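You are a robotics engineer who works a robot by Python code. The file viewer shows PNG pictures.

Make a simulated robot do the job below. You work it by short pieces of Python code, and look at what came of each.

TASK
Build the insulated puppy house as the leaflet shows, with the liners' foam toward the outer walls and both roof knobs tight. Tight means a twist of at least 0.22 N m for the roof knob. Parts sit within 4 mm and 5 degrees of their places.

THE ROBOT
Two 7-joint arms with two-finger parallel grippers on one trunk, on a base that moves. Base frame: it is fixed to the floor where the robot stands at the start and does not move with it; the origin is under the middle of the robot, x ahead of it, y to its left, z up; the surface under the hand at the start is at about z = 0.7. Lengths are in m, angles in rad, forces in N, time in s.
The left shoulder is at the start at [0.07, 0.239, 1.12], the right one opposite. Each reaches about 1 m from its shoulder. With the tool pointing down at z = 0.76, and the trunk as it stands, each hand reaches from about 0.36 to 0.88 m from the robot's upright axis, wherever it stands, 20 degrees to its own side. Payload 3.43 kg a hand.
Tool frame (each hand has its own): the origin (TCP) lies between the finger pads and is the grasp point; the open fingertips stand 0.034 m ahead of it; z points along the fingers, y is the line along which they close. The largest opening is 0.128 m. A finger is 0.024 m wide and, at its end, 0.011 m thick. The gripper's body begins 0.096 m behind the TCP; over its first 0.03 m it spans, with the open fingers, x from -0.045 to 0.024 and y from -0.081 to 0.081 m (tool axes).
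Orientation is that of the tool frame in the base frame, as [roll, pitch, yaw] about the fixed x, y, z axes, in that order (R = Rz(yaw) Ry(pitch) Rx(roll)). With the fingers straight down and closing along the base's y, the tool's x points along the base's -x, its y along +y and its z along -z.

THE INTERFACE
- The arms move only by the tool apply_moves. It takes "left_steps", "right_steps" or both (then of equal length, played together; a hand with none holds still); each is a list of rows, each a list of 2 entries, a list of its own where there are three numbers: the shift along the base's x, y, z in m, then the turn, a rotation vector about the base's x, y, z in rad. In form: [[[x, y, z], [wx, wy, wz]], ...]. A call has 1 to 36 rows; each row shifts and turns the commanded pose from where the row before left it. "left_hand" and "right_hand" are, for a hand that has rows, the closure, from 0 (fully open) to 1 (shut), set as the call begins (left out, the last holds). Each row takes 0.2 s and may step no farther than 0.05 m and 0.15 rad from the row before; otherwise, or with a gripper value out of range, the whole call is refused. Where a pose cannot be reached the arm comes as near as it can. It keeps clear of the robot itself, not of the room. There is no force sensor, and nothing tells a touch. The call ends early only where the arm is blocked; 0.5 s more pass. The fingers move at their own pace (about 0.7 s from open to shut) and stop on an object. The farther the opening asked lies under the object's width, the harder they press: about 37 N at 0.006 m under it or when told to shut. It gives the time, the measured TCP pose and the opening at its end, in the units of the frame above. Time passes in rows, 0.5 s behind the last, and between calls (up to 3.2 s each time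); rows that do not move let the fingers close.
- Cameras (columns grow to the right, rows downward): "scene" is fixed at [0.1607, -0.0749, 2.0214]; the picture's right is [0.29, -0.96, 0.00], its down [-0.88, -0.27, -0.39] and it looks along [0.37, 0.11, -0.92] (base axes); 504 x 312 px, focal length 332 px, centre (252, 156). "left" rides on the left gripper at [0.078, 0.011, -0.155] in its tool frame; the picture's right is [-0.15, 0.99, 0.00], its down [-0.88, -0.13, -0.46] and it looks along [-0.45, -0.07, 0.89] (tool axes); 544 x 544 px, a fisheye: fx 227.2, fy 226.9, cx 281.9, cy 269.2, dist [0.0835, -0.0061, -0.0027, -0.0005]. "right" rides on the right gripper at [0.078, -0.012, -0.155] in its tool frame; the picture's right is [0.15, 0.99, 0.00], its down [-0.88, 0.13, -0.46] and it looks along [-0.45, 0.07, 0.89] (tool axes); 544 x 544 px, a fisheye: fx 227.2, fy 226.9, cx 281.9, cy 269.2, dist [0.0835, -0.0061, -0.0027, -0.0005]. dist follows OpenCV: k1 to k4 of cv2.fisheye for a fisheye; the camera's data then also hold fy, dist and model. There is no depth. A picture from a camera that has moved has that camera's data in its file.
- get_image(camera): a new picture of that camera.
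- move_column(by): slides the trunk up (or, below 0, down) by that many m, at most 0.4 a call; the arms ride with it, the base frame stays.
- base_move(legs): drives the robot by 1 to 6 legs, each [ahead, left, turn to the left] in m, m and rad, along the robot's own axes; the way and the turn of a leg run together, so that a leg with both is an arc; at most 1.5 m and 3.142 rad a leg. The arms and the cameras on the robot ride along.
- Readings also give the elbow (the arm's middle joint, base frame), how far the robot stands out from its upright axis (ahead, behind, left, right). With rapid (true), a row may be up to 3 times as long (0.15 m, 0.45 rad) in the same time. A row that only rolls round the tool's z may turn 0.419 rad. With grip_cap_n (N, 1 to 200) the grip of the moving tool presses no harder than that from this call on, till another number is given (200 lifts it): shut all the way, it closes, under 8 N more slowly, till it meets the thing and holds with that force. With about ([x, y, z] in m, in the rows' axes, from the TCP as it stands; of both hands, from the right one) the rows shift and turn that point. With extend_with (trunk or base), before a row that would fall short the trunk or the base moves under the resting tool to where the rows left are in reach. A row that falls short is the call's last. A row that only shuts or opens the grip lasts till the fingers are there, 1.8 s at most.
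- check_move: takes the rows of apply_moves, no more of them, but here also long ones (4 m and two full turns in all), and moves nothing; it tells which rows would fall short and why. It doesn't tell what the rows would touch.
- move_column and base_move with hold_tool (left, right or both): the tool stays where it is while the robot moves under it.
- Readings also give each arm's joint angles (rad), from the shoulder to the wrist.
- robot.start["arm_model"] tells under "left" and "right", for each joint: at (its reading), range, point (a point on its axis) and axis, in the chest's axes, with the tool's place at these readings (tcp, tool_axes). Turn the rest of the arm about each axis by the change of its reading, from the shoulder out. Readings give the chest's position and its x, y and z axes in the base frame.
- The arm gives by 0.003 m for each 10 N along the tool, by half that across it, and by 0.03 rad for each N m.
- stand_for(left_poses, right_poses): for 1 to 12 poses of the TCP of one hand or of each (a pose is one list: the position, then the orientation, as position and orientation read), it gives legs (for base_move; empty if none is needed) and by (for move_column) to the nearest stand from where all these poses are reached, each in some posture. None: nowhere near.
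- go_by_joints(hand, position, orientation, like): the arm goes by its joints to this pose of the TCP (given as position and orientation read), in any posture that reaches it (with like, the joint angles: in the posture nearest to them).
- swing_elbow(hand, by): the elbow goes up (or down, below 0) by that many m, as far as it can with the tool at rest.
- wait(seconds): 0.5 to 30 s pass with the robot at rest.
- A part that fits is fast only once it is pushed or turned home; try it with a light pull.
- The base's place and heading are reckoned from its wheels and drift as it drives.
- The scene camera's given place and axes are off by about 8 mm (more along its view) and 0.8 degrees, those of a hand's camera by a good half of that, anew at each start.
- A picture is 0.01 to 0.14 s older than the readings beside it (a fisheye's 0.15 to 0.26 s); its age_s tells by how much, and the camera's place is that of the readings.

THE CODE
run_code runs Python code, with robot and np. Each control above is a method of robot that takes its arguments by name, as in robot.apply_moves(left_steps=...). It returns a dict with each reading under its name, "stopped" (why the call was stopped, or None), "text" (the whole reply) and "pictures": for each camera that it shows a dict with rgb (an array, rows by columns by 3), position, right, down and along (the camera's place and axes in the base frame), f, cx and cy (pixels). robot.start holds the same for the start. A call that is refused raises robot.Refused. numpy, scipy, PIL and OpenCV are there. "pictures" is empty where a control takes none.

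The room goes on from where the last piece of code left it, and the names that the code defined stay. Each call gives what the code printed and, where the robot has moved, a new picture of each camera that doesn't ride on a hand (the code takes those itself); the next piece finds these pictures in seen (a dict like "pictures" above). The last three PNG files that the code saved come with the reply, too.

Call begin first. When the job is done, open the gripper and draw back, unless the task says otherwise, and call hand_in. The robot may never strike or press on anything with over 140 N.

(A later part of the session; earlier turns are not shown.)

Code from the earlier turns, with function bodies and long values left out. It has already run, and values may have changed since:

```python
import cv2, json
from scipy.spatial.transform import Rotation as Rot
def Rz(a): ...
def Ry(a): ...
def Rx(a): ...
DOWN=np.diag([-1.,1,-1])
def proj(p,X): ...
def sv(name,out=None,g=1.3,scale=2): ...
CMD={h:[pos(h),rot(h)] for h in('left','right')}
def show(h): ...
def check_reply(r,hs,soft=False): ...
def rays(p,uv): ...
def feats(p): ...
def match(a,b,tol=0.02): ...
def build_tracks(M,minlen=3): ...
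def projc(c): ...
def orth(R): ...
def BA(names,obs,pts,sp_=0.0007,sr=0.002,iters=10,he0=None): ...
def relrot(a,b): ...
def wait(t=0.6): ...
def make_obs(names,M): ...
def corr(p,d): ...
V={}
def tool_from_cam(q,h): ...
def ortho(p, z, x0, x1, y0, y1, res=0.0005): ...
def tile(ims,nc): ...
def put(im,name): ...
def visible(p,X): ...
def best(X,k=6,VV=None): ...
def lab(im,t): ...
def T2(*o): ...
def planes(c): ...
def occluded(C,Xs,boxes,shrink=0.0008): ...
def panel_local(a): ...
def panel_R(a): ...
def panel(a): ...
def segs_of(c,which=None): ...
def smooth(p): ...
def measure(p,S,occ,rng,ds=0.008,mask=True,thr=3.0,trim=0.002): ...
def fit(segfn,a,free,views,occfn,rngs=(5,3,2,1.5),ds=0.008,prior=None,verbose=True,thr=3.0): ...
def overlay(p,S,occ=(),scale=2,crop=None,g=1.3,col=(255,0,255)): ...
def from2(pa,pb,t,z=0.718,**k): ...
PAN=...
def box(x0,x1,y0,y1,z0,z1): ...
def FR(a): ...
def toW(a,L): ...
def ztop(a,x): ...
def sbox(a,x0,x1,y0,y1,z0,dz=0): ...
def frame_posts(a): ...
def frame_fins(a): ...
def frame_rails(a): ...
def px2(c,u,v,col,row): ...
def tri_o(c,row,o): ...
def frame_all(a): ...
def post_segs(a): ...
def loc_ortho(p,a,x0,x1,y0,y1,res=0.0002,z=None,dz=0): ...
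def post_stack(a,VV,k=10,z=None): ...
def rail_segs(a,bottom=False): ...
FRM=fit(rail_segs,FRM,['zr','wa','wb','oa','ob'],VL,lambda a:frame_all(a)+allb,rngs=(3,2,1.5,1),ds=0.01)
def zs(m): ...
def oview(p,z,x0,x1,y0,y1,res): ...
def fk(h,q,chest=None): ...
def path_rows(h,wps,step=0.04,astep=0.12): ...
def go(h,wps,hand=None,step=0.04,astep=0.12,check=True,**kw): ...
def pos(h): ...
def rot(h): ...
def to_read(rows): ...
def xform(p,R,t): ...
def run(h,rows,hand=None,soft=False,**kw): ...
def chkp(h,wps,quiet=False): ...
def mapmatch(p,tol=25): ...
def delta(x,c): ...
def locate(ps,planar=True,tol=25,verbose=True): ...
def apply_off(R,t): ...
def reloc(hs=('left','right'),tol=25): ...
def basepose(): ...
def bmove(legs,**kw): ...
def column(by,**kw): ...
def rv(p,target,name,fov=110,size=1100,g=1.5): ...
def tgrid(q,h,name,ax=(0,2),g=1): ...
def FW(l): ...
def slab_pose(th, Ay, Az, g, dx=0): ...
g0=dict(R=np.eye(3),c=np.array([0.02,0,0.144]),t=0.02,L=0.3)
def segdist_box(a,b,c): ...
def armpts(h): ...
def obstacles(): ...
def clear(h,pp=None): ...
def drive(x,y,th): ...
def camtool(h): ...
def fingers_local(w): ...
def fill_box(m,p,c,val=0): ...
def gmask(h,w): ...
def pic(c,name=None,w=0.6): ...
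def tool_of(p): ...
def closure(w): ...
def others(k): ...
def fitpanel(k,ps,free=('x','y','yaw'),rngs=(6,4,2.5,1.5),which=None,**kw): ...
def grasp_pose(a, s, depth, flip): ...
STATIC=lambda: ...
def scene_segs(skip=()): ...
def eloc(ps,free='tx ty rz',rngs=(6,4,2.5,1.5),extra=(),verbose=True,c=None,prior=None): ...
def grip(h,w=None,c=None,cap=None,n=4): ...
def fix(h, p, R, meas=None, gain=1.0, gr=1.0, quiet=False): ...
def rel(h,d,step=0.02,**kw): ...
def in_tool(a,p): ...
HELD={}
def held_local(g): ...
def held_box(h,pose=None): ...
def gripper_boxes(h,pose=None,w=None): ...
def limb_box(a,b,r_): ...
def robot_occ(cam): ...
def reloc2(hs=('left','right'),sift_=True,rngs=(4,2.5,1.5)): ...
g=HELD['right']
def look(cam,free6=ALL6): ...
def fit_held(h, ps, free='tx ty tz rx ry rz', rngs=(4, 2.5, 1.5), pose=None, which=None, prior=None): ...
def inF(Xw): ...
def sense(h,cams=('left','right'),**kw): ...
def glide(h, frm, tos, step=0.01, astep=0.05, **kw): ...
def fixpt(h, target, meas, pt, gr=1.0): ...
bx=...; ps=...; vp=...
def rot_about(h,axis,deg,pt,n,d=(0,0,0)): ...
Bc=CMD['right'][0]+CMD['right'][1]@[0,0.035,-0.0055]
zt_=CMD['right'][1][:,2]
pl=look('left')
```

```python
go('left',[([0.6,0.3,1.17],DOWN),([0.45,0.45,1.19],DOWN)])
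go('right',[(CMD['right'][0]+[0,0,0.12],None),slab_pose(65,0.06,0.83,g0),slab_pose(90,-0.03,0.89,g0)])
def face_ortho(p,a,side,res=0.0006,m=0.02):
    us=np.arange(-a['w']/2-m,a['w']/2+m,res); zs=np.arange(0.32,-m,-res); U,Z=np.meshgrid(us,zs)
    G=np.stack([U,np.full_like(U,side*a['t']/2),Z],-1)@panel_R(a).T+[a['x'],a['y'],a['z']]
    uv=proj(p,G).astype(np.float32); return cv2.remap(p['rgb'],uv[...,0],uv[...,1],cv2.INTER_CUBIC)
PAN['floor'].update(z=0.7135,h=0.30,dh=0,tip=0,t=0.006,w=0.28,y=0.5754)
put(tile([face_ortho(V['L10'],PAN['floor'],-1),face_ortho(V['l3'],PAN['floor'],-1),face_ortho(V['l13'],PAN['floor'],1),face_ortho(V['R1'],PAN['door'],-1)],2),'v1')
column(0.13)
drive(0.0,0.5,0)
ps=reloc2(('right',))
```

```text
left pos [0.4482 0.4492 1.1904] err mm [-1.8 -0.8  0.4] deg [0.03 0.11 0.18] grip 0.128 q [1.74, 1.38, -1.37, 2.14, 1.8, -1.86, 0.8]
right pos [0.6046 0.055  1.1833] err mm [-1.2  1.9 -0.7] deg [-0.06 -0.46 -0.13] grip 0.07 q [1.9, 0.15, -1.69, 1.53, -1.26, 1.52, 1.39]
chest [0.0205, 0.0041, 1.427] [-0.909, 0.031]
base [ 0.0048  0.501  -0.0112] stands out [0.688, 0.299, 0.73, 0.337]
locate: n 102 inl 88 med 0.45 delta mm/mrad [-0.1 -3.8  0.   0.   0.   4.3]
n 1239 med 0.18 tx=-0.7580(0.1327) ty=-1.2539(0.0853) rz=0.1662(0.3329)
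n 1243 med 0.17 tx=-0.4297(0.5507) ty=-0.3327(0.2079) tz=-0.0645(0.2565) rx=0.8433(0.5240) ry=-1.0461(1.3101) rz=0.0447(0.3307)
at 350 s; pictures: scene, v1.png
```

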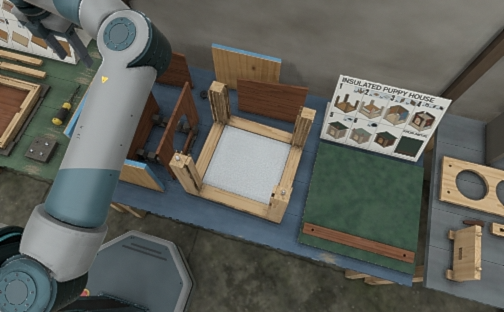

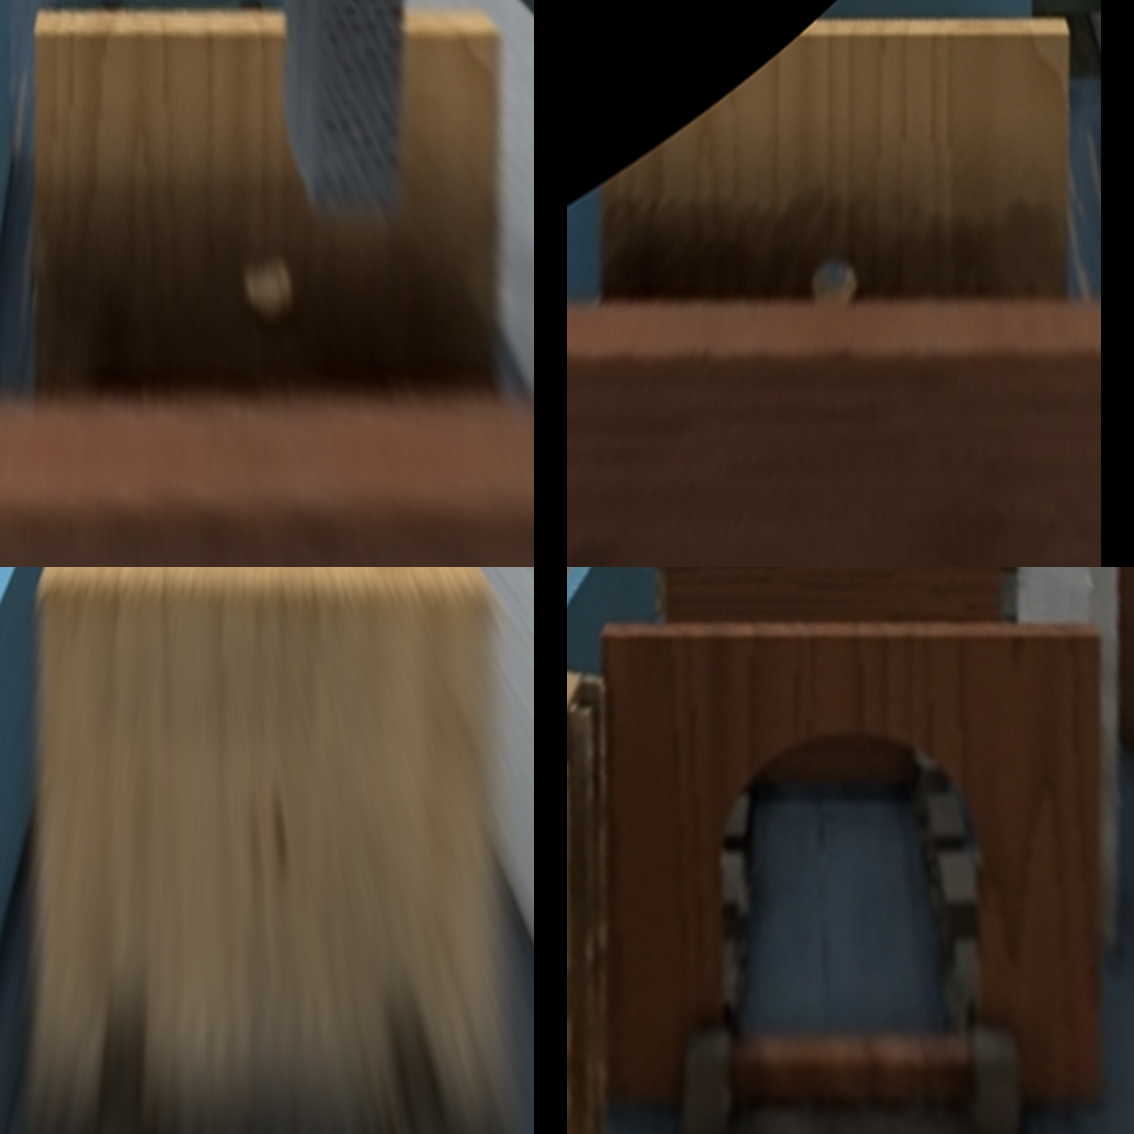

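```python
def approach(h,k,s,depth,flip,w=0.05,free=('x','y','yaw','h'),hover=0.05,pre=None):
    gp,gR=grasp_pose(PAN[k],s,depth,flip); up=-gR[:,2]
    go(h,(pre or [])+[(gp+up*(depth+0.12),gR),(gp+up*(depth+hover),gR)],hand=closure(w)); clear(h)
    p=pic(h); R,t=eloc([p],rngs=(5,3,1.5),extra=robot_occ(h)); apply_off(R,t); p=xform(p,R,t)
    a=fitpanel(k,[p],free,(3,2,1.5)); print('in tool',(in_tool(a,p)[0]*1000).round(1))
    gp,gR=grasp_pose(a,s,depth,flip)
    glide(h,tool_of(p),[(gp+up*(depth+0.012),gR)],step=0.015)
    p=pic(h); a=fitpanel(k,[p],free,(3,2,1.5)); c_,R_=in_tool(a,p); print('in tool',(c_*1000).round(1),R_.round(4).tolist())
    gp,gR=grasp_pose(a,s,depth,flip)
    glide(h,tool_of(p),[(gp,gR)],step=0.01)
    p=pic(h); a=fitpanel(k,[p],free,(3,2,1.5)); c_,R_=in_tool(a,p); print('in tool',(c_*1000).round(1),R_.round(4).tolist())
    put(overlay(p,segs_of(panel(a)),[panel(a)]),'v1')
    return a,c_,R_
a,c_,R_=approach('right','floor',-0.015,0.04,False,w=0.04)
```

```text
right pos [0.6152 0.5842 1.0977] err mm [ 1.3 -0.5  0.3] deg [ 0.05 -0.06  0.17] grip 0.0401 q [1.59, 0.0, -1.87, 1.34, -1.49, 1.31, 1.3]
right elbow [0.501 0.284 1.425] wrist [0.614 0.589 1.334] ['upper 0.296 post1', 'fore 0.270 floor']
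n 891 med 0.22 tx=-0.1370(0.1968) ty=-0.8275(0.0700) rz=0.4007(0.4063)
n 286 med 0.22 x=0.6257(0.0011) y=0.5755(0.0001) yaw=0.5582(0.0431) h=0.3092(0.0030)
in tool [10.8  0.3 73.3]
right pos [0.6099 0.5844 1.0712] err mm [-0.2 -0.2  1.1] deg [-0.01 -0.11 -0.05] grip 0.0401 q [1.55, 0.0, -1.89, 1.34, -1.52, 1.28, 1.32]
n 272 med 0.2 x=0.6258(0.0011) y=0.5769(0.0001) yaw=0.5292(0.0409) h=0.3087(0.0026)
in tool [14.9 -0.2 47.5] [[1.0, -0.0069, -0.0003], [-0.0069, -1.0, 0.0004], [-0.0003, -0.0004, -1.0]]
right pos [0.6105 0.5846 1.0171] err mm [0.5 1.2 0.5] deg [-0.15  0.07  0.02] grip 0.0401 q [1.47, -0.02, -1.92, 1.28, -1.57, 1.23, 1.29]
n 250 med 0.21 x=0.6252(0.0009) y=0.5756(0.0001) yaw=0.5487(0.0392) h=0.3060(0.0015)
in tool [14.8  1.  -4.1] [[1.0, 0.0023, -0.0022], [0.0023, -1.0, 0.0007], [-0.0021, -0.0007, -1.0]]
at 357 s; pictures: scene, v1.png
```

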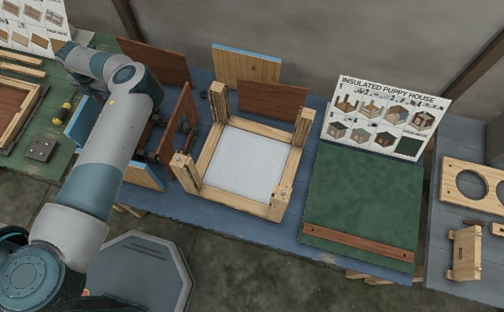

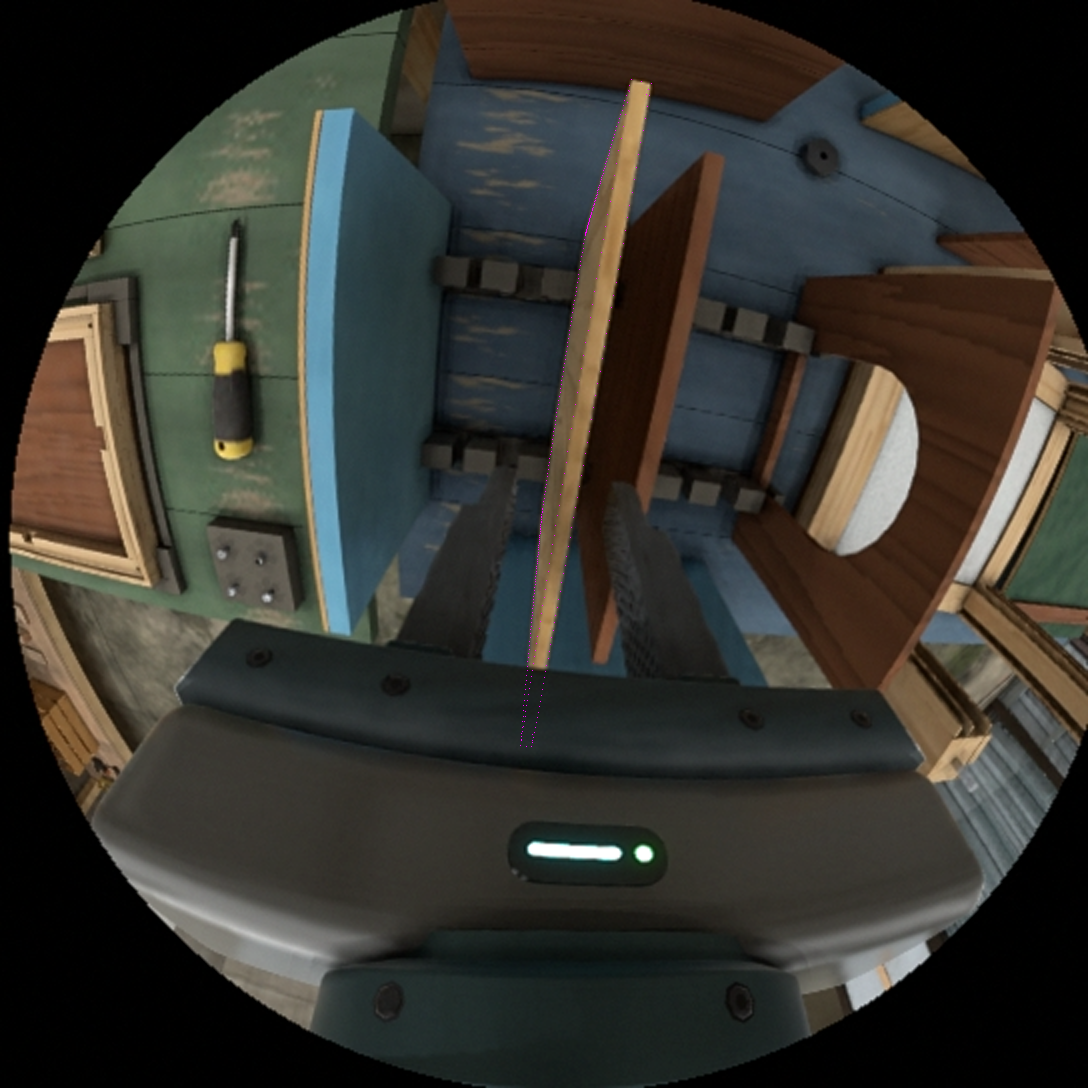

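```python
rel('right',rot('right')@[0.003,0.001,0.0095],step=0.005)
p=pic('right'); a=fitpanel('floor',[p],('x','y','yaw'),(3,2,1.5)); c_,R_=in_tool(a,p); print((c_*1000).round(1))
grip('right',w=0.014,cap=200,n=3); grip('right',c=1,n=4)
up=-CMD['right'][1][:,2]
rel('right',up*0.02,step=0.005); p=pic('right'); sv('right')
HELD['right']=dict(R=np.eye(3),c=np.array([c_[0],0,c_[2]+0.15]),t=0.006,L=0.3,w=0.28); g=HELD['right']; print(g)
```

```text
right pos [0.6138 0.5809 1.0076] err mm [ 0.8 -1.2  0.4] deg [-0.03  0.01  0.02] grip 0.0401 q [1.46, -0.02, -1.93, 1.25, -1.58, 1.22, 1.28]
n 245 med 0.31 x=0.6344(0.0019) y=0.5764(0.0001) yaw=0.3972(0.0570)
[19.9 -0.3 -6.8]
grip 0.0139
grip 0.0057
right pos [0.6145 0.5831 1.0279] err mm [1.5 0.5 0.7] deg [-0.09  0.3   0.07] grip 0.0057 q [1.49, -0.01, -1.91, 1.28, -1.56, 1.24, 1.28]
{'R': array([[1., 0., 0.],
       [0., 1., 0.],
       [0., 0., 1.]]), 'c': array([0.0199, 0.    , 0.1432]), 't': 0.006, 'L': 0.3, 'w': 0.28}
at 363 s; pictures: scene, right.png
```

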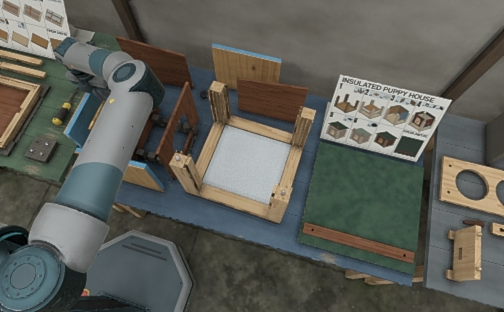

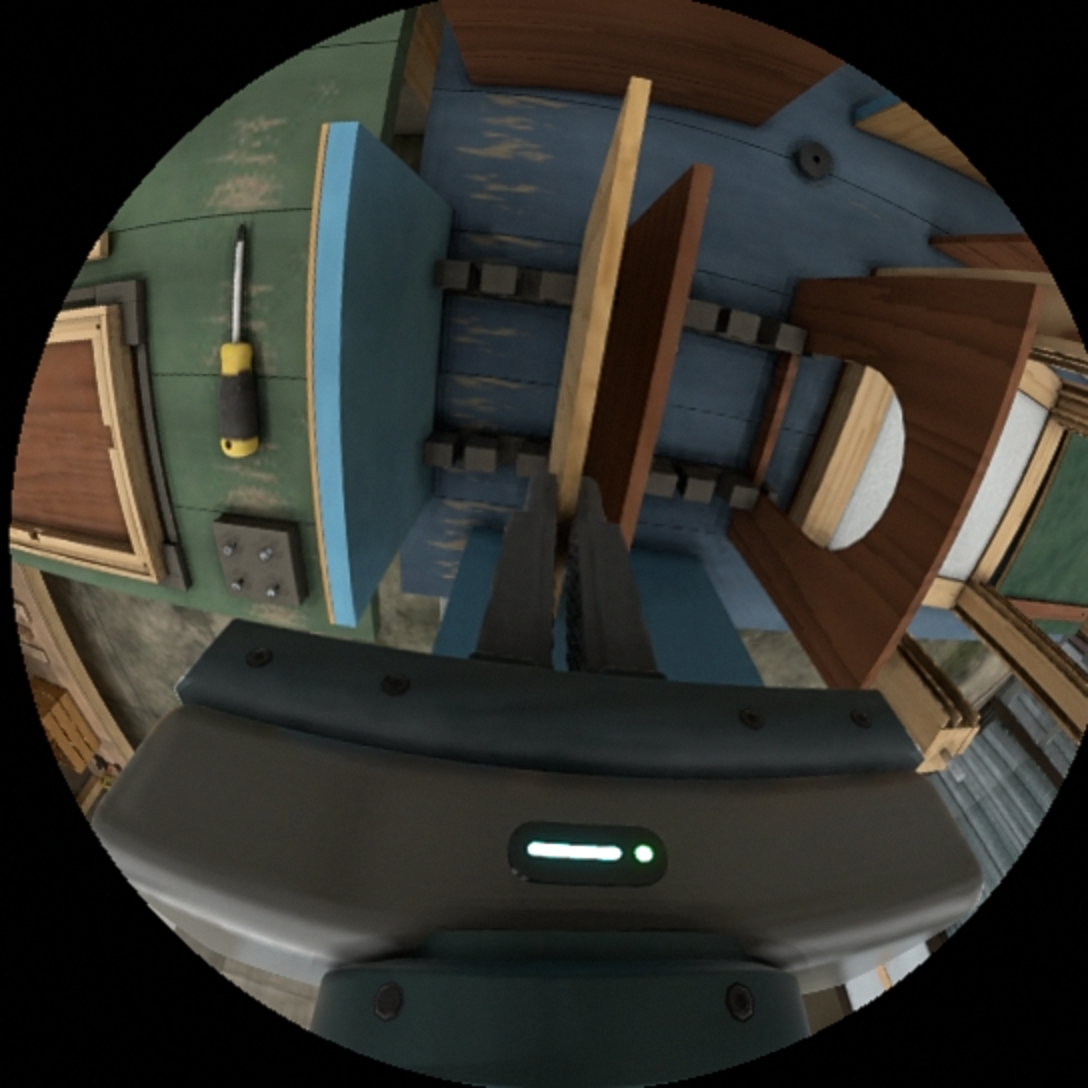

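```python
PAN.pop('floor'); g['c'][0]=0.016
go('right',[(CMD['right'][0]+up*0.06,None)],step=0.01)
go('right',[(CMD['right'][0]+up*0.31,None)],step=0.025)
go('right',[([0.6,0.53,1.40],Rz(-180)@DOWN)],step=0.02)
drive(0.02,0,0)
ps=reloc2()
go('right',[slab_pose(90,-0.02,1.10,g),slab_pose(90,-0.02,1.0,g)],step=0.02)
go('left',[([0.5,0.42,1.33],Rx(-20)@DOWN)])
column(-0.13)
pl=look('left'); vp,bx=fit_held('right',[pl],'tx tz ry')
put(overlay(pl,segs_of(bx),[bx]),'v1'); show('right')
```

```text
right pos [0.612  0.5847 1.0889] err mm [-1.2  0.6  1.8] deg [-0.1   0.36  0.02] grip 0.0057 q [1.58, 0.0, -1.88, 1.34, -1.49, 1.3, 1.3]
right pos [0.6134 0.5915 1.3975] err mm [-0.6 -0.4  0.5] deg [-0.09  0.13  0.07] grip 0.0057 q [1.96, -0.02, -1.62, 1.19, -1.19, 1.69, 1.19]
right pos [0.5995 0.5316 1.3992] err mm [-0.5  1.6 -0.8] deg [-0.26 -0.12  0.2 ] grip 0.0057 q [1.98, 0.16, -1.62, 1.41, -1.18, 1.65, 1.25]
base [ 0.0198  0.0007 -0.0065] stands out [0.702, 0.299, 0.734, 0.338]
locate: n 580 inl 525 med 0.4 delta mm/mrad [-3.8  7.1  0.   0.   0.  -0.6]
n 2047 med 0.25 tx=-0.1934(0.1036) ty=0.0485(0.1095) rz=-0.5084(0.3507)
n 859 med 0.17 tx=-0.9510(0.4811) ty=0.6260(0.3403) tz=1.5446(0.4599) rx=-1.7444(0.7454) ry=1.5281(1.2841) rz=-1.1598(0.4583)
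n 1183 med 0.16 tx=0.3908(0.6363) ty=2.0485(0.4231) tz=0.4051(0.3136) rx=-2.8328(0.7916) ry=0.3354(1.2066) rz=-0.9868(0.3575)
right pos [0.611  0.0567 1.292 ] err mm [ 1.   0.8 -1.2] deg [-0.03 -0.11 -0.15] grip 0.0057 q [1.86, 0.14, -1.7, 1.51, -1.29, 1.5, 1.38]
left pos [0.5007 0.4182 1.3298] err mm [ 0.7 -1.8 -0.2] deg [ 0.26 -0.23 -0.13] grip 0.128 q [1.66, 1.35, -1.33, 1.93, 1.99, -1.66, 0.67]
chest [0.0191, 0.0024, 1.299] [-0.78, 0.16]
n 726 med 0.2 tx=-1.9234(0.2220) ty=0.7218(0.3619) tz=2.9436(0.3154) rx=-1.7630(1.2332) ry=-0.1515(0.9080) rz=-2.0553(0.4324)
n 277 med 0.27 tx=0.5210(0.3133) tz=2.5408(0.2832) ry=5.2861(1.9185)
right pos [0.609  0.0554 1.1628] err mm [ 0.2  0.2 -0.5] deg [0. 0. 0.] grip 0.0057 q [1.86, 0.14, -1.71, 1.51, -1.28, 1.5, 1.38]
at 381 s; pictures: scene, v1.png
```

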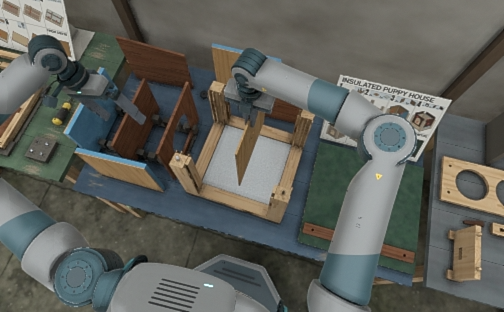

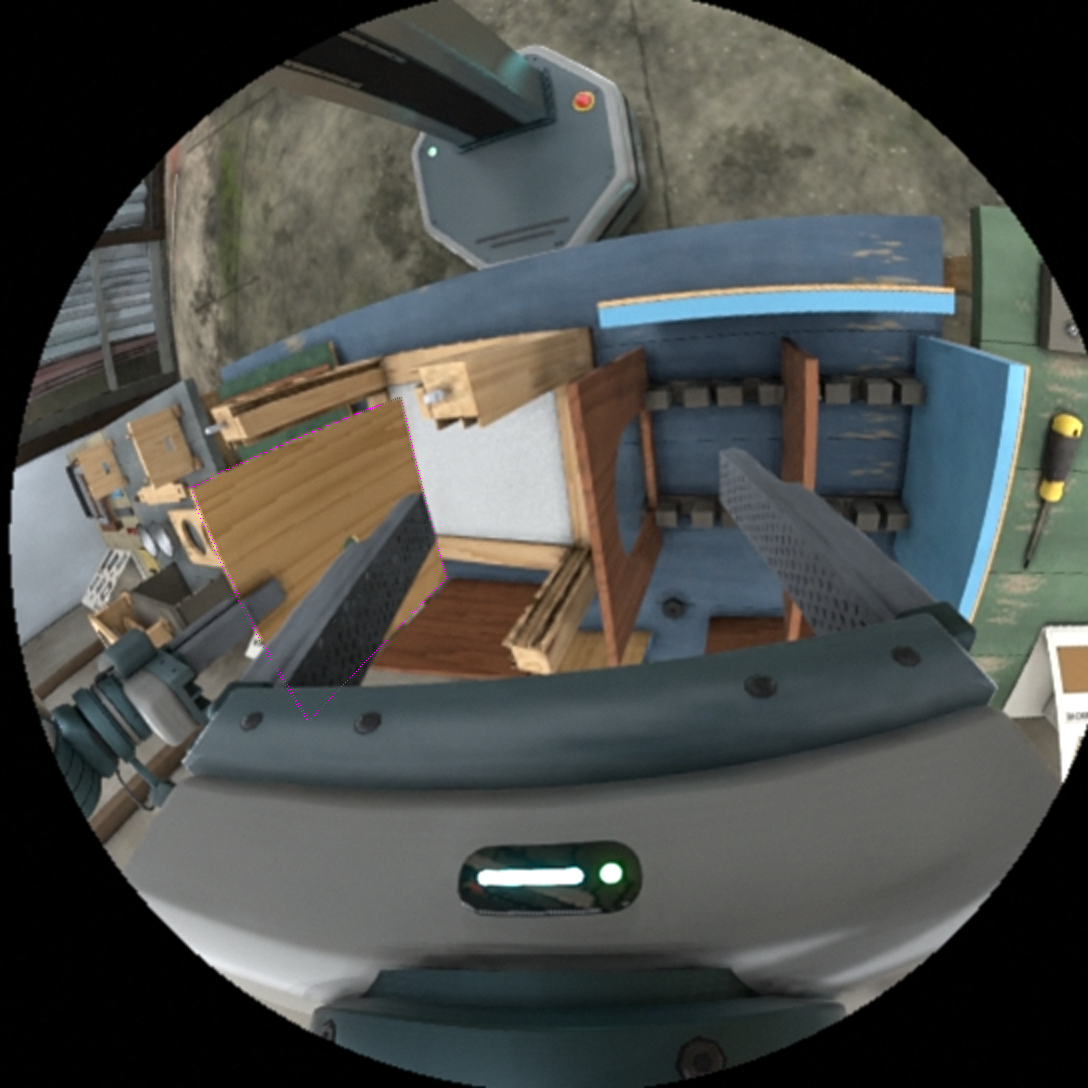

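```python
def scene_segs(skip=()):
    S=[segs_of(panel(b),[4,5,6,7,8,9,10,11]) for k,b in PAN.items() if k not in skip]
    S+=[post_segs(FRM),rail_segs(FRM)[1::2]]
    return np.concatenate(S)
go('right',[slab_pose(90,0.02,0.83,g),slab_pose(78,0.05,0.82,g),slab_pose(65,0.08,0.81,g),slab_pose(55,0.095,0.80,g),slab_pose(45,0.11,0.79,g)],step=0.02,astep=0.06); clear('right')
go('left',[([0.60,0.3,1.16],DOWN),([0.70,0.18,1.12],DOWN)])
vp,bx,ps=sense('right'); print((inF(bx)*1000).round(1))
put(overlay(ps[0],np.concatenate([segs_of(bx),rail_segs(FRM)]),[bx]+frame_all(FRM),g=1.0,scale=4,crop=(80,60,360,300)),'v1')
put(overlay(ps[1],np.concatenate([segs_of(bx),rail_segs(FRM)]),[bx]+frame_all(FRM)),'v2')
```

```text
right pos [ 0.6086 -0.0218  0.9984] err mm [ 2.2  0.5 -1. ] deg [-0.09  0.23  0.08] grip 0.0057 q [1.31, 0.67, -1.55, 1.79, -1.4, 0.78, 0.98]
right elbow [ 0.428 -0.477  1.204] wrist [ 0.601 -0.189  1.165] ['upper 0.265 post0', 'fore 0.124 post0']
left pos [0.701  0.1806 1.1214] err mm [1.  0.6 1.4] deg [-0.15  0.23  0.28] grip 0.128 q [1.63, 0.54, -1.51, 1.46, 1.61, -1.67, 0.94]
n 604 med 0.15 tx=-1.3523(0.3754) ty=-0.4092(0.1582) tz=1.5550(0.1748) rx=-0.0547(0.5582) ry=0.9685(1.2429) rz=-2.8571(0.3792)
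n 612 med 0.26 tx=-0.4000(0.4276) ty=-1.9349(0.2120) tz=1.3500(0.3556) rx=-3.0493(0.8101) ry=1.0311(1.0768) rz=-0.9953(0.6610)
n 516 med 0.17 tx=1.1278(0.2371) ty=0.9289(0.1633) tz=0.0248(0.1003) rx=3.0367(0.5371) ry=4.5762(0.9609) rz=0.5536(1.2121)
[[-138.6 -100.  1005.2]
 [ 141.4 -100.4 1005.7]
 [ 141.4 -104.6 1001.5]
 [-138.6 -104.3 1001. ]
 [-138.   113.2  794.2]
 [ 142.   112.9  794.7]
 [ 142.   108.6  790.5]
 [-138.   109.   789.9]]
at 390 s; pictures: scene, v1.png, v2.png
```

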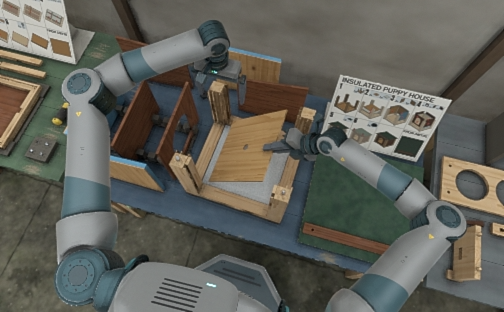

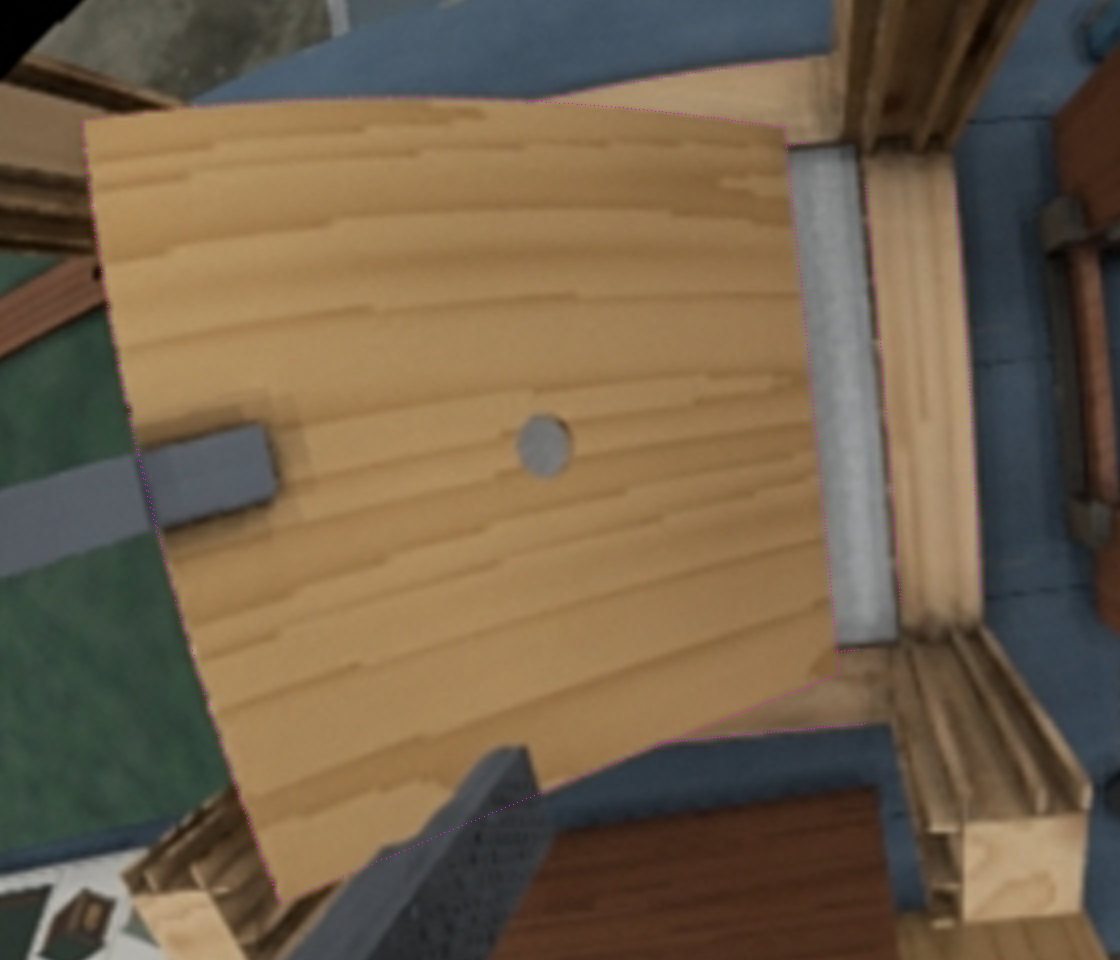

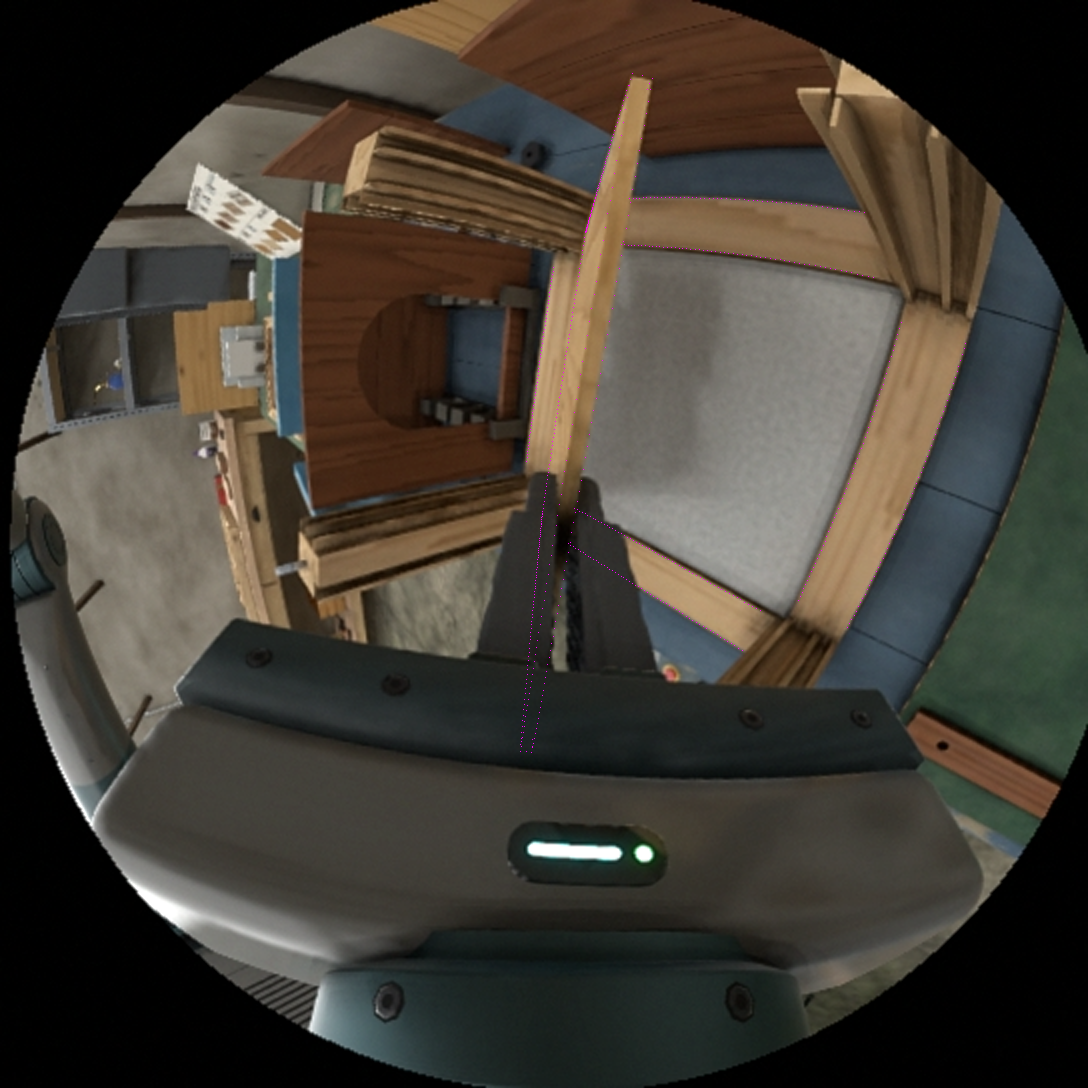

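```python
glide('right',vp,[slab_pose(36,0.125,0.772,g),slab_pose(26,0.136,0.756,g)])
vp,bx,ps=sense('right'); print((inF(bx)*1000).round(1))
put(overlay(ps[0],np.concatenate([segs_of(bx),rail_segs(FRM)]),[bx]+frame_all(FRM),g=1.0,scale=4,crop=(80,60,360,300)),'v1')
```

```text
right pos [ 0.6046 -0.0488  0.8877] err mm [ 0.8  2.1 -0.4] deg [ 0.05  0.01 -0.33] grip 0.0057 q [0.86, 0.69, -1.28, 1.56, -1.03, 0.7, 0.26]
n 625 med 0.15 tx=-1.2484(0.3562) ty=-0.3406(0.1716) tz=1.6010(0.1686) rx=-0.1476(0.5795) ry=0.8535(1.1449) rz=-2.8806(0.3723)
n 339 med 0.19 tx=-1.9339(0.6636) ty=-2.7105(0.2661) tz=0.7369(1.2154) rx=-3.3008(2.2924) ry=-0.3087(1.0228) rz=-0.5800(1.1477)
n 513 med 0.19 tx=1.2238(0.2359) ty=-0.0323(0.1353) tz=-0.8836(0.1216) rx=1.3732(0.6241) ry=2.1974(1.2407) rz=2.3944(1.1831)
[[-139.5 -126.7  894.2]
 [ 140.4 -128.8  893.3]
 [ 140.4 -131.4  887.9]
 [-139.6 -129.3  888.8]
 [-137.9  142.8  762.4]
 [ 142.1  140.7  761.5]
 [ 142.   138.1  756.1]
 [-138.   140.2  757. ]]
at 395 s; pictures: scene, v1.png
```

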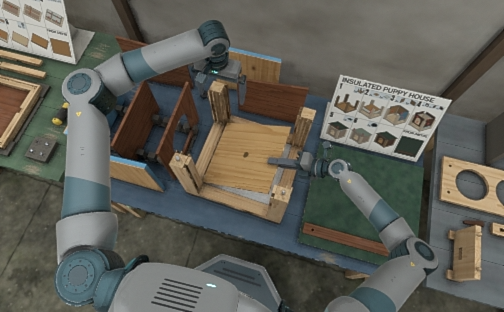

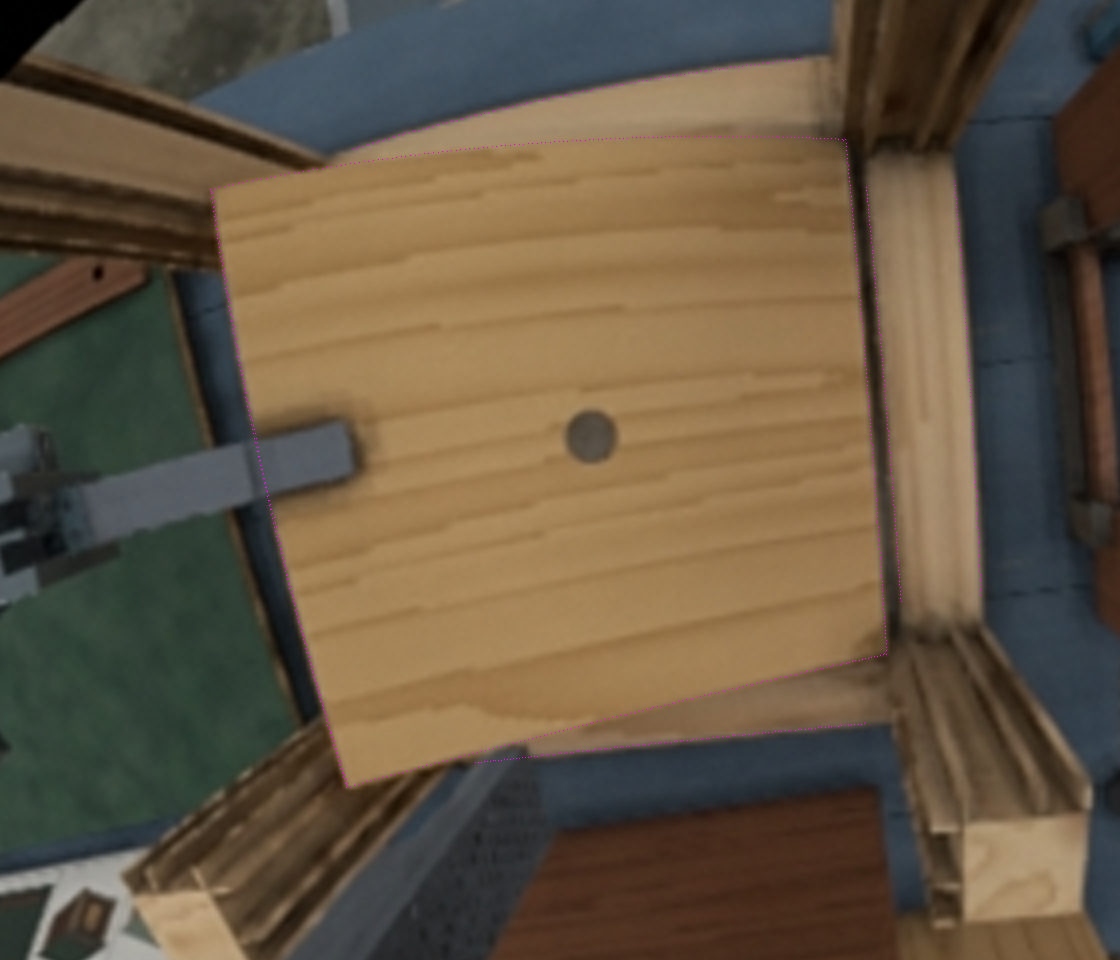

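```python
farpt=g['c']+[0,0.003,0.15]
for it in range(4):
    fixpt('right',slab_pose(25,0.139,0.754,g),vp,farpt,0.6)
    vp,bx,ps=sense('right'); L_=inF(bx); print((L_[[2,3,6,7]]*1000).round(1))
    if abs(L_[6:8,0].mean())<0.0006: break
glide('right',vp,[slab_pose(23,0.143,0.748,g),slab_pose(21,0.147,0.745,g)],step=0.004,astep=0.015)
vp,bx,ps=sense('right'); L_=inF(bx); print((L_[[2,3,6,7]]*1000).round(1))
put(overlay(ps[0],np.concatenate([segs_of(bx),rail_segs(FRM)]),[bx]+frame_all(FRM),g=1.0,scale=4,crop=(80,60,360,300)),'v1')
```

```text
fixpt [-1.2 -1.6 -5.5] [11.  -2.4  4.5]
n 624 med 0.15 tx=-1.2542(0.3686) ty=-0.4475(0.1605) tz=1.6471(0.1690) rx=-0.1651(0.5566) ry=0.8737(1.1717) rz=-2.8335(0.3724)
n 338 med 0.21 tx=-0.8831(0.6250) ty=-2.2289(0.2612) tz=0.1913(1.0400) rx=-4.6590(1.9754) ry=-1.6262(1.2691) rz=-0.6571(1.1113)
n 518 med 0.19 tx=-0.6702(0.2446) ty=0.5057(0.1328) tz=-0.8491(0.1230) rx=2.1655(0.6335) ry=0.9365(1.2463) rz=3.7517(1.1776)
[[ 140.3 -131.2  882.1]
 [-139.7 -132.4  883. ]
 [ 138.8  140.4  754.9]
 [-141.2  139.3  755.7]]
fixpt [ 0.3 -1.  -1.6] [ 0.9 -1.8 -2.4]
n 626 med 0.15 tx=-1.2104(0.3543) ty=-0.3758(0.1570) tz=1.5964(0.1657) rx=-0.0485(0.5449) ry=1.0303(1.1497) rz=-2.8139(0.3610)
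n 339 med 0.19 tx=-2.9770(0.8068) ty=-3.0190(0.3690) tz=2.9316(1.5244) rx=-6.4667(2.8229) ry=0.0316(1.1283) rz=-2.6924(1.3901)
n 520 med 0.22 tx=0.9852(0.2551) ty=0.5745(0.1733) tz=-0.4523(0.1256) rx=6.2410(0.6969) ry=4.4300(1.2512) rz=4.5687(1.4509)
[[ 140.4 -132.4  880. ]
 [-139.6 -133.7  880.6]
 [ 138.8  139.7  753.6]
 [-141.2  138.4  754.2]]
fixpt [0.3 0.1 0.3] [-0.9 -1.3 -2.7]
n 627 med 0.15 tx=-1.2161(0.3563) ty=-0.3680(0.1583) tz=1.6239(0.1646) rx=-0.0701(0.5444) ry=0.9099(1.1447) rz=-2.9160(0.3619)
n 337 med 0.21 tx=-1.2505(0.6325) ty=-1.1119(0.3023) tz=1.0618(1.1633) rx=-1.9637(2.1929) ry=-0.1809(1.0014) rz=-0.2181(1.1127)
n 527 med 0.2 tx=0.2406(0.2239) ty=-0.1271(0.1336) tz=1.1407(0.1237) rx=1.7886(0.6484) ry=4.0260(1.2750) rz=3.0231(1.1516)
[[ 139.8 -133.1  881.7]
 [-140.2 -132.1  881.4]
 [ 140.9  138.4  754. ]
 [-139.1  139.4  753.8]]
fixpt [-0.3 -0.1 -0.4] [1.9 0.5 2.1]
n 626 med 0.15 tx=-1.1963(0.3587) ty=-0.3639(0.1581) tz=1.6008(0.1667) rx=-0.0775(0.5521) ry=0.9957(1.1573) rz=-2.8681(0.3666)
n 338 med 0.2 tx=-1.2783(0.6367) ty=-1.1882(0.3023) tz=1.1637(1.1637) rx=-2.1713(2.1973) ry=-0.2731(1.0043) rz=-0.3502(1.1228)
n 523 med 0.2 tx=0.2414(0.2398) ty=-0.1066(0.1443) tz=1.2577(0.1254) rx=1.9746(0.6479) ry=3.6414(1.2549) rz=3.1765(1.2305)
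[[ 139.8 -133.1  881.6]
 [-140.2 -132.2  881.4]
 [ 140.8  138.5  754. ]
 [-139.2  139.4  753.8]]
right pos [ 0.605  -0.0538  0.8541] err mm [2.1 0.2 1.6] deg [ 0.05 -0.23  0.03] grip 0.0057 q [0.74, 0.63, -1.18, 1.42, -0.92, 0.78, 0.03]
n 651 med 0.16 tx=-1.2159(0.3697) ty=-0.3935(0.1623) tz=1.6494(0.1646) rx=-0.3407(0.5469) ry=1.0220(1.1845) rz=-2.8120(0.3692)
n 289 med 0.15 tx=-3.9164(0.8432) ty=-3.5512(0.5200) tz=2.4404(1.3608) rx=-4.2146(2.5879) ry=-1.0059(1.5001) rz=-3.6249(1.4327)
n 478 med 0.19 tx=-0.3406(0.3186) ty=2.3184(0.1747) tz=0.4165(0.2288) rx=4.7783(0.6619) ry=1.3374(1.6453) rz=3.7099(1.4190)
[[ 139.7 -134.   851.7]
 [-140.3 -135.1  850.9]
 [ 139.   146.   744. ]
 [-141.   144.9  743.1]]
at 406 s; pictures: scene, v1.png
```

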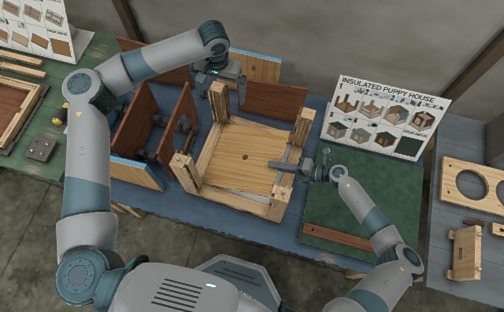

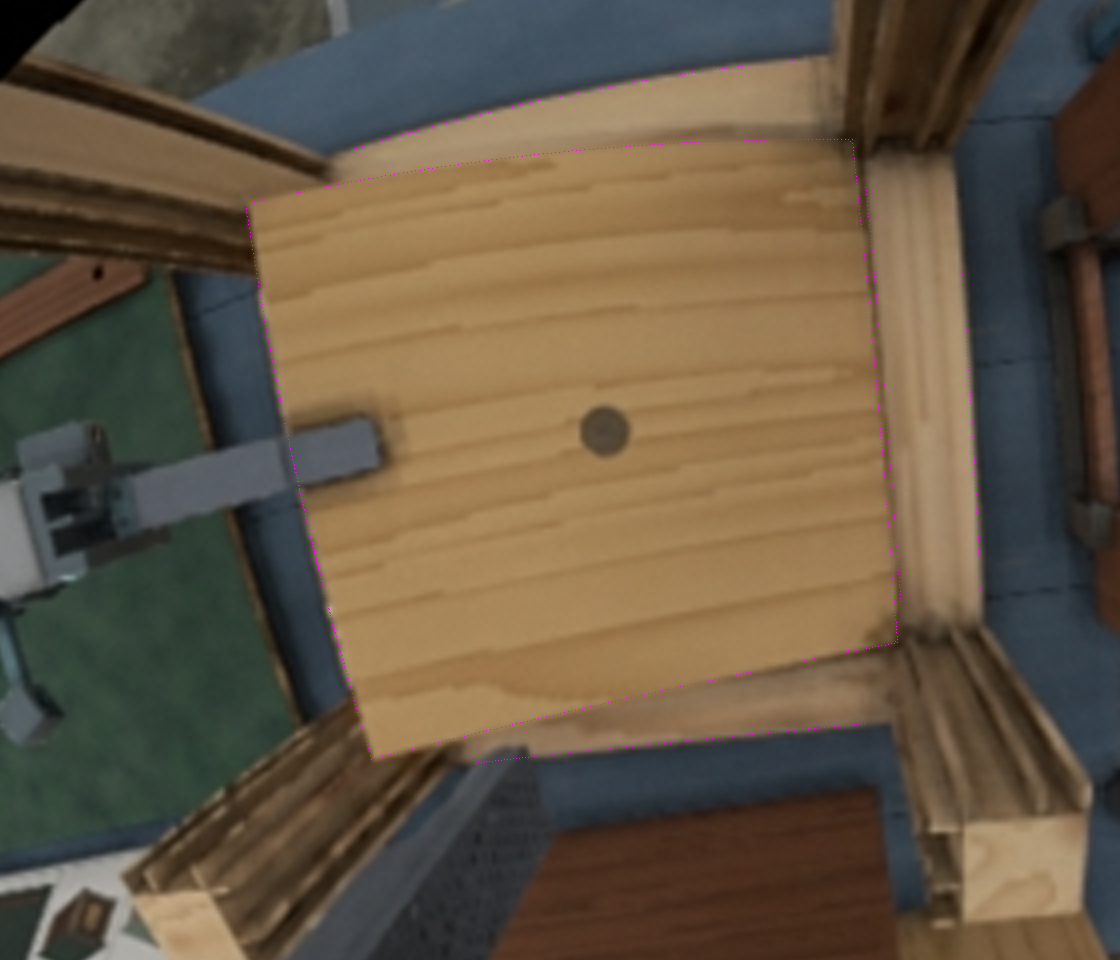

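```python
glide('right',vp,[slab_pose(18,0.148,0.7445,g),slab_pose(15.5,0.149,0.744,g)],step=0.004,astep=0.015)
vp,bx,ps=sense('right'); L_=inF(bx); print((L_[[2,3,6,7]]*1000).round(1))
if abs(L_[2:4,0].mean())<0.0015:
    glide('right',vp,[slab_pose(12,0.1495,0.744,g),slab_pose(9,0.150,0.7435,g)],step=0.004,astep=0.015)
    vp,bx,ps=sense('right'); L_=inF(bx); print((L_[[2,3,6,7]]*1000).round(1))
put(overlay(ps[0],np.concatenate([segs_of(bx),rail_segs(FRM)]),[bx]+frame_all(FRM),g=1.0,scale=4,crop=(80,60,360,300)),'v1'); sv('right')
```

```text
right pos [ 0.6045 -0.0592  0.8269] err mm [1.5 0.4 0.7] deg [-0.01 -0.28  0.14] grip 0.0057 q [0.65, 0.58, -1.09, 1.29, -0.81, 0.88, -0.16]
n 650 med 0.15 tx=-2.1627(0.3259) ty=-0.8072(0.1668) tz=1.2397(0.1616) rx=-0.2663(0.5582) ry=0.1900(1.0284) rz=-1.0564(0.3539)
n 264 med 0.14 tx=-1.3573(0.7514) ty=0.5018(0.6167) tz=-0.1613(0.7109) rx=-0.0139(1.3046) ry=1.0953(1.1724) rz=-1.9712(1.4077)
n 469 med 0.14 tx=0.0266(0.2141) ty=1.4989(0.1345) tz=-0.2155(0.1792) rx=0.6583(0.6670) ry=0.0133(1.2552) rz=-1.2594(1.2063)
[[ 139.8 -139.6  825.1]
 [-140.2 -140.4  823.9]
 [ 139.3  148.9  742.9]
 [-140.7  148.2  741.7]]
right pos [ 0.6034 -0.0669  0.7932] err mm [ 0.5 -0.8  0.1] deg [-0.02 -0.07  0.18] grip 0.0057 q [0.58, 0.48, -0.99, 1.06, -0.71, 1.04, -0.37]
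n 649 med 0.15 tx=-2.1830(0.3483) ty=-0.8247(0.1668) tz=1.2315(0.1647) rx=-0.4608(0.5597) ry=0.0291(1.0724) rz=-1.0902(0.3644)
n 245 med 0.16 tx=-2.4108(1.0842) ty=-0.6251(0.8757) tz=-1.9015(0.8208) rx=-2.4885(1.5612) ry=-0.2184(0.8400) rz=-4.2942(1.6698)
n 462 med 0.15 tx=1.2206(0.2429) ty=0.5770(0.1552) tz=0.3556(0.1622) rx=1.5146(0.7080) ry=-0.0414(1.3483) rz=-1.1988(1.3114)
[[ 140.2 -146.5  790.2]
 [-139.8 -147.2  791. ]
 [ 139.3  149.9  744. ]
 [-140.7  149.2  744.8]]
at 413 s; pictures: scene, v1.png, right.png
```

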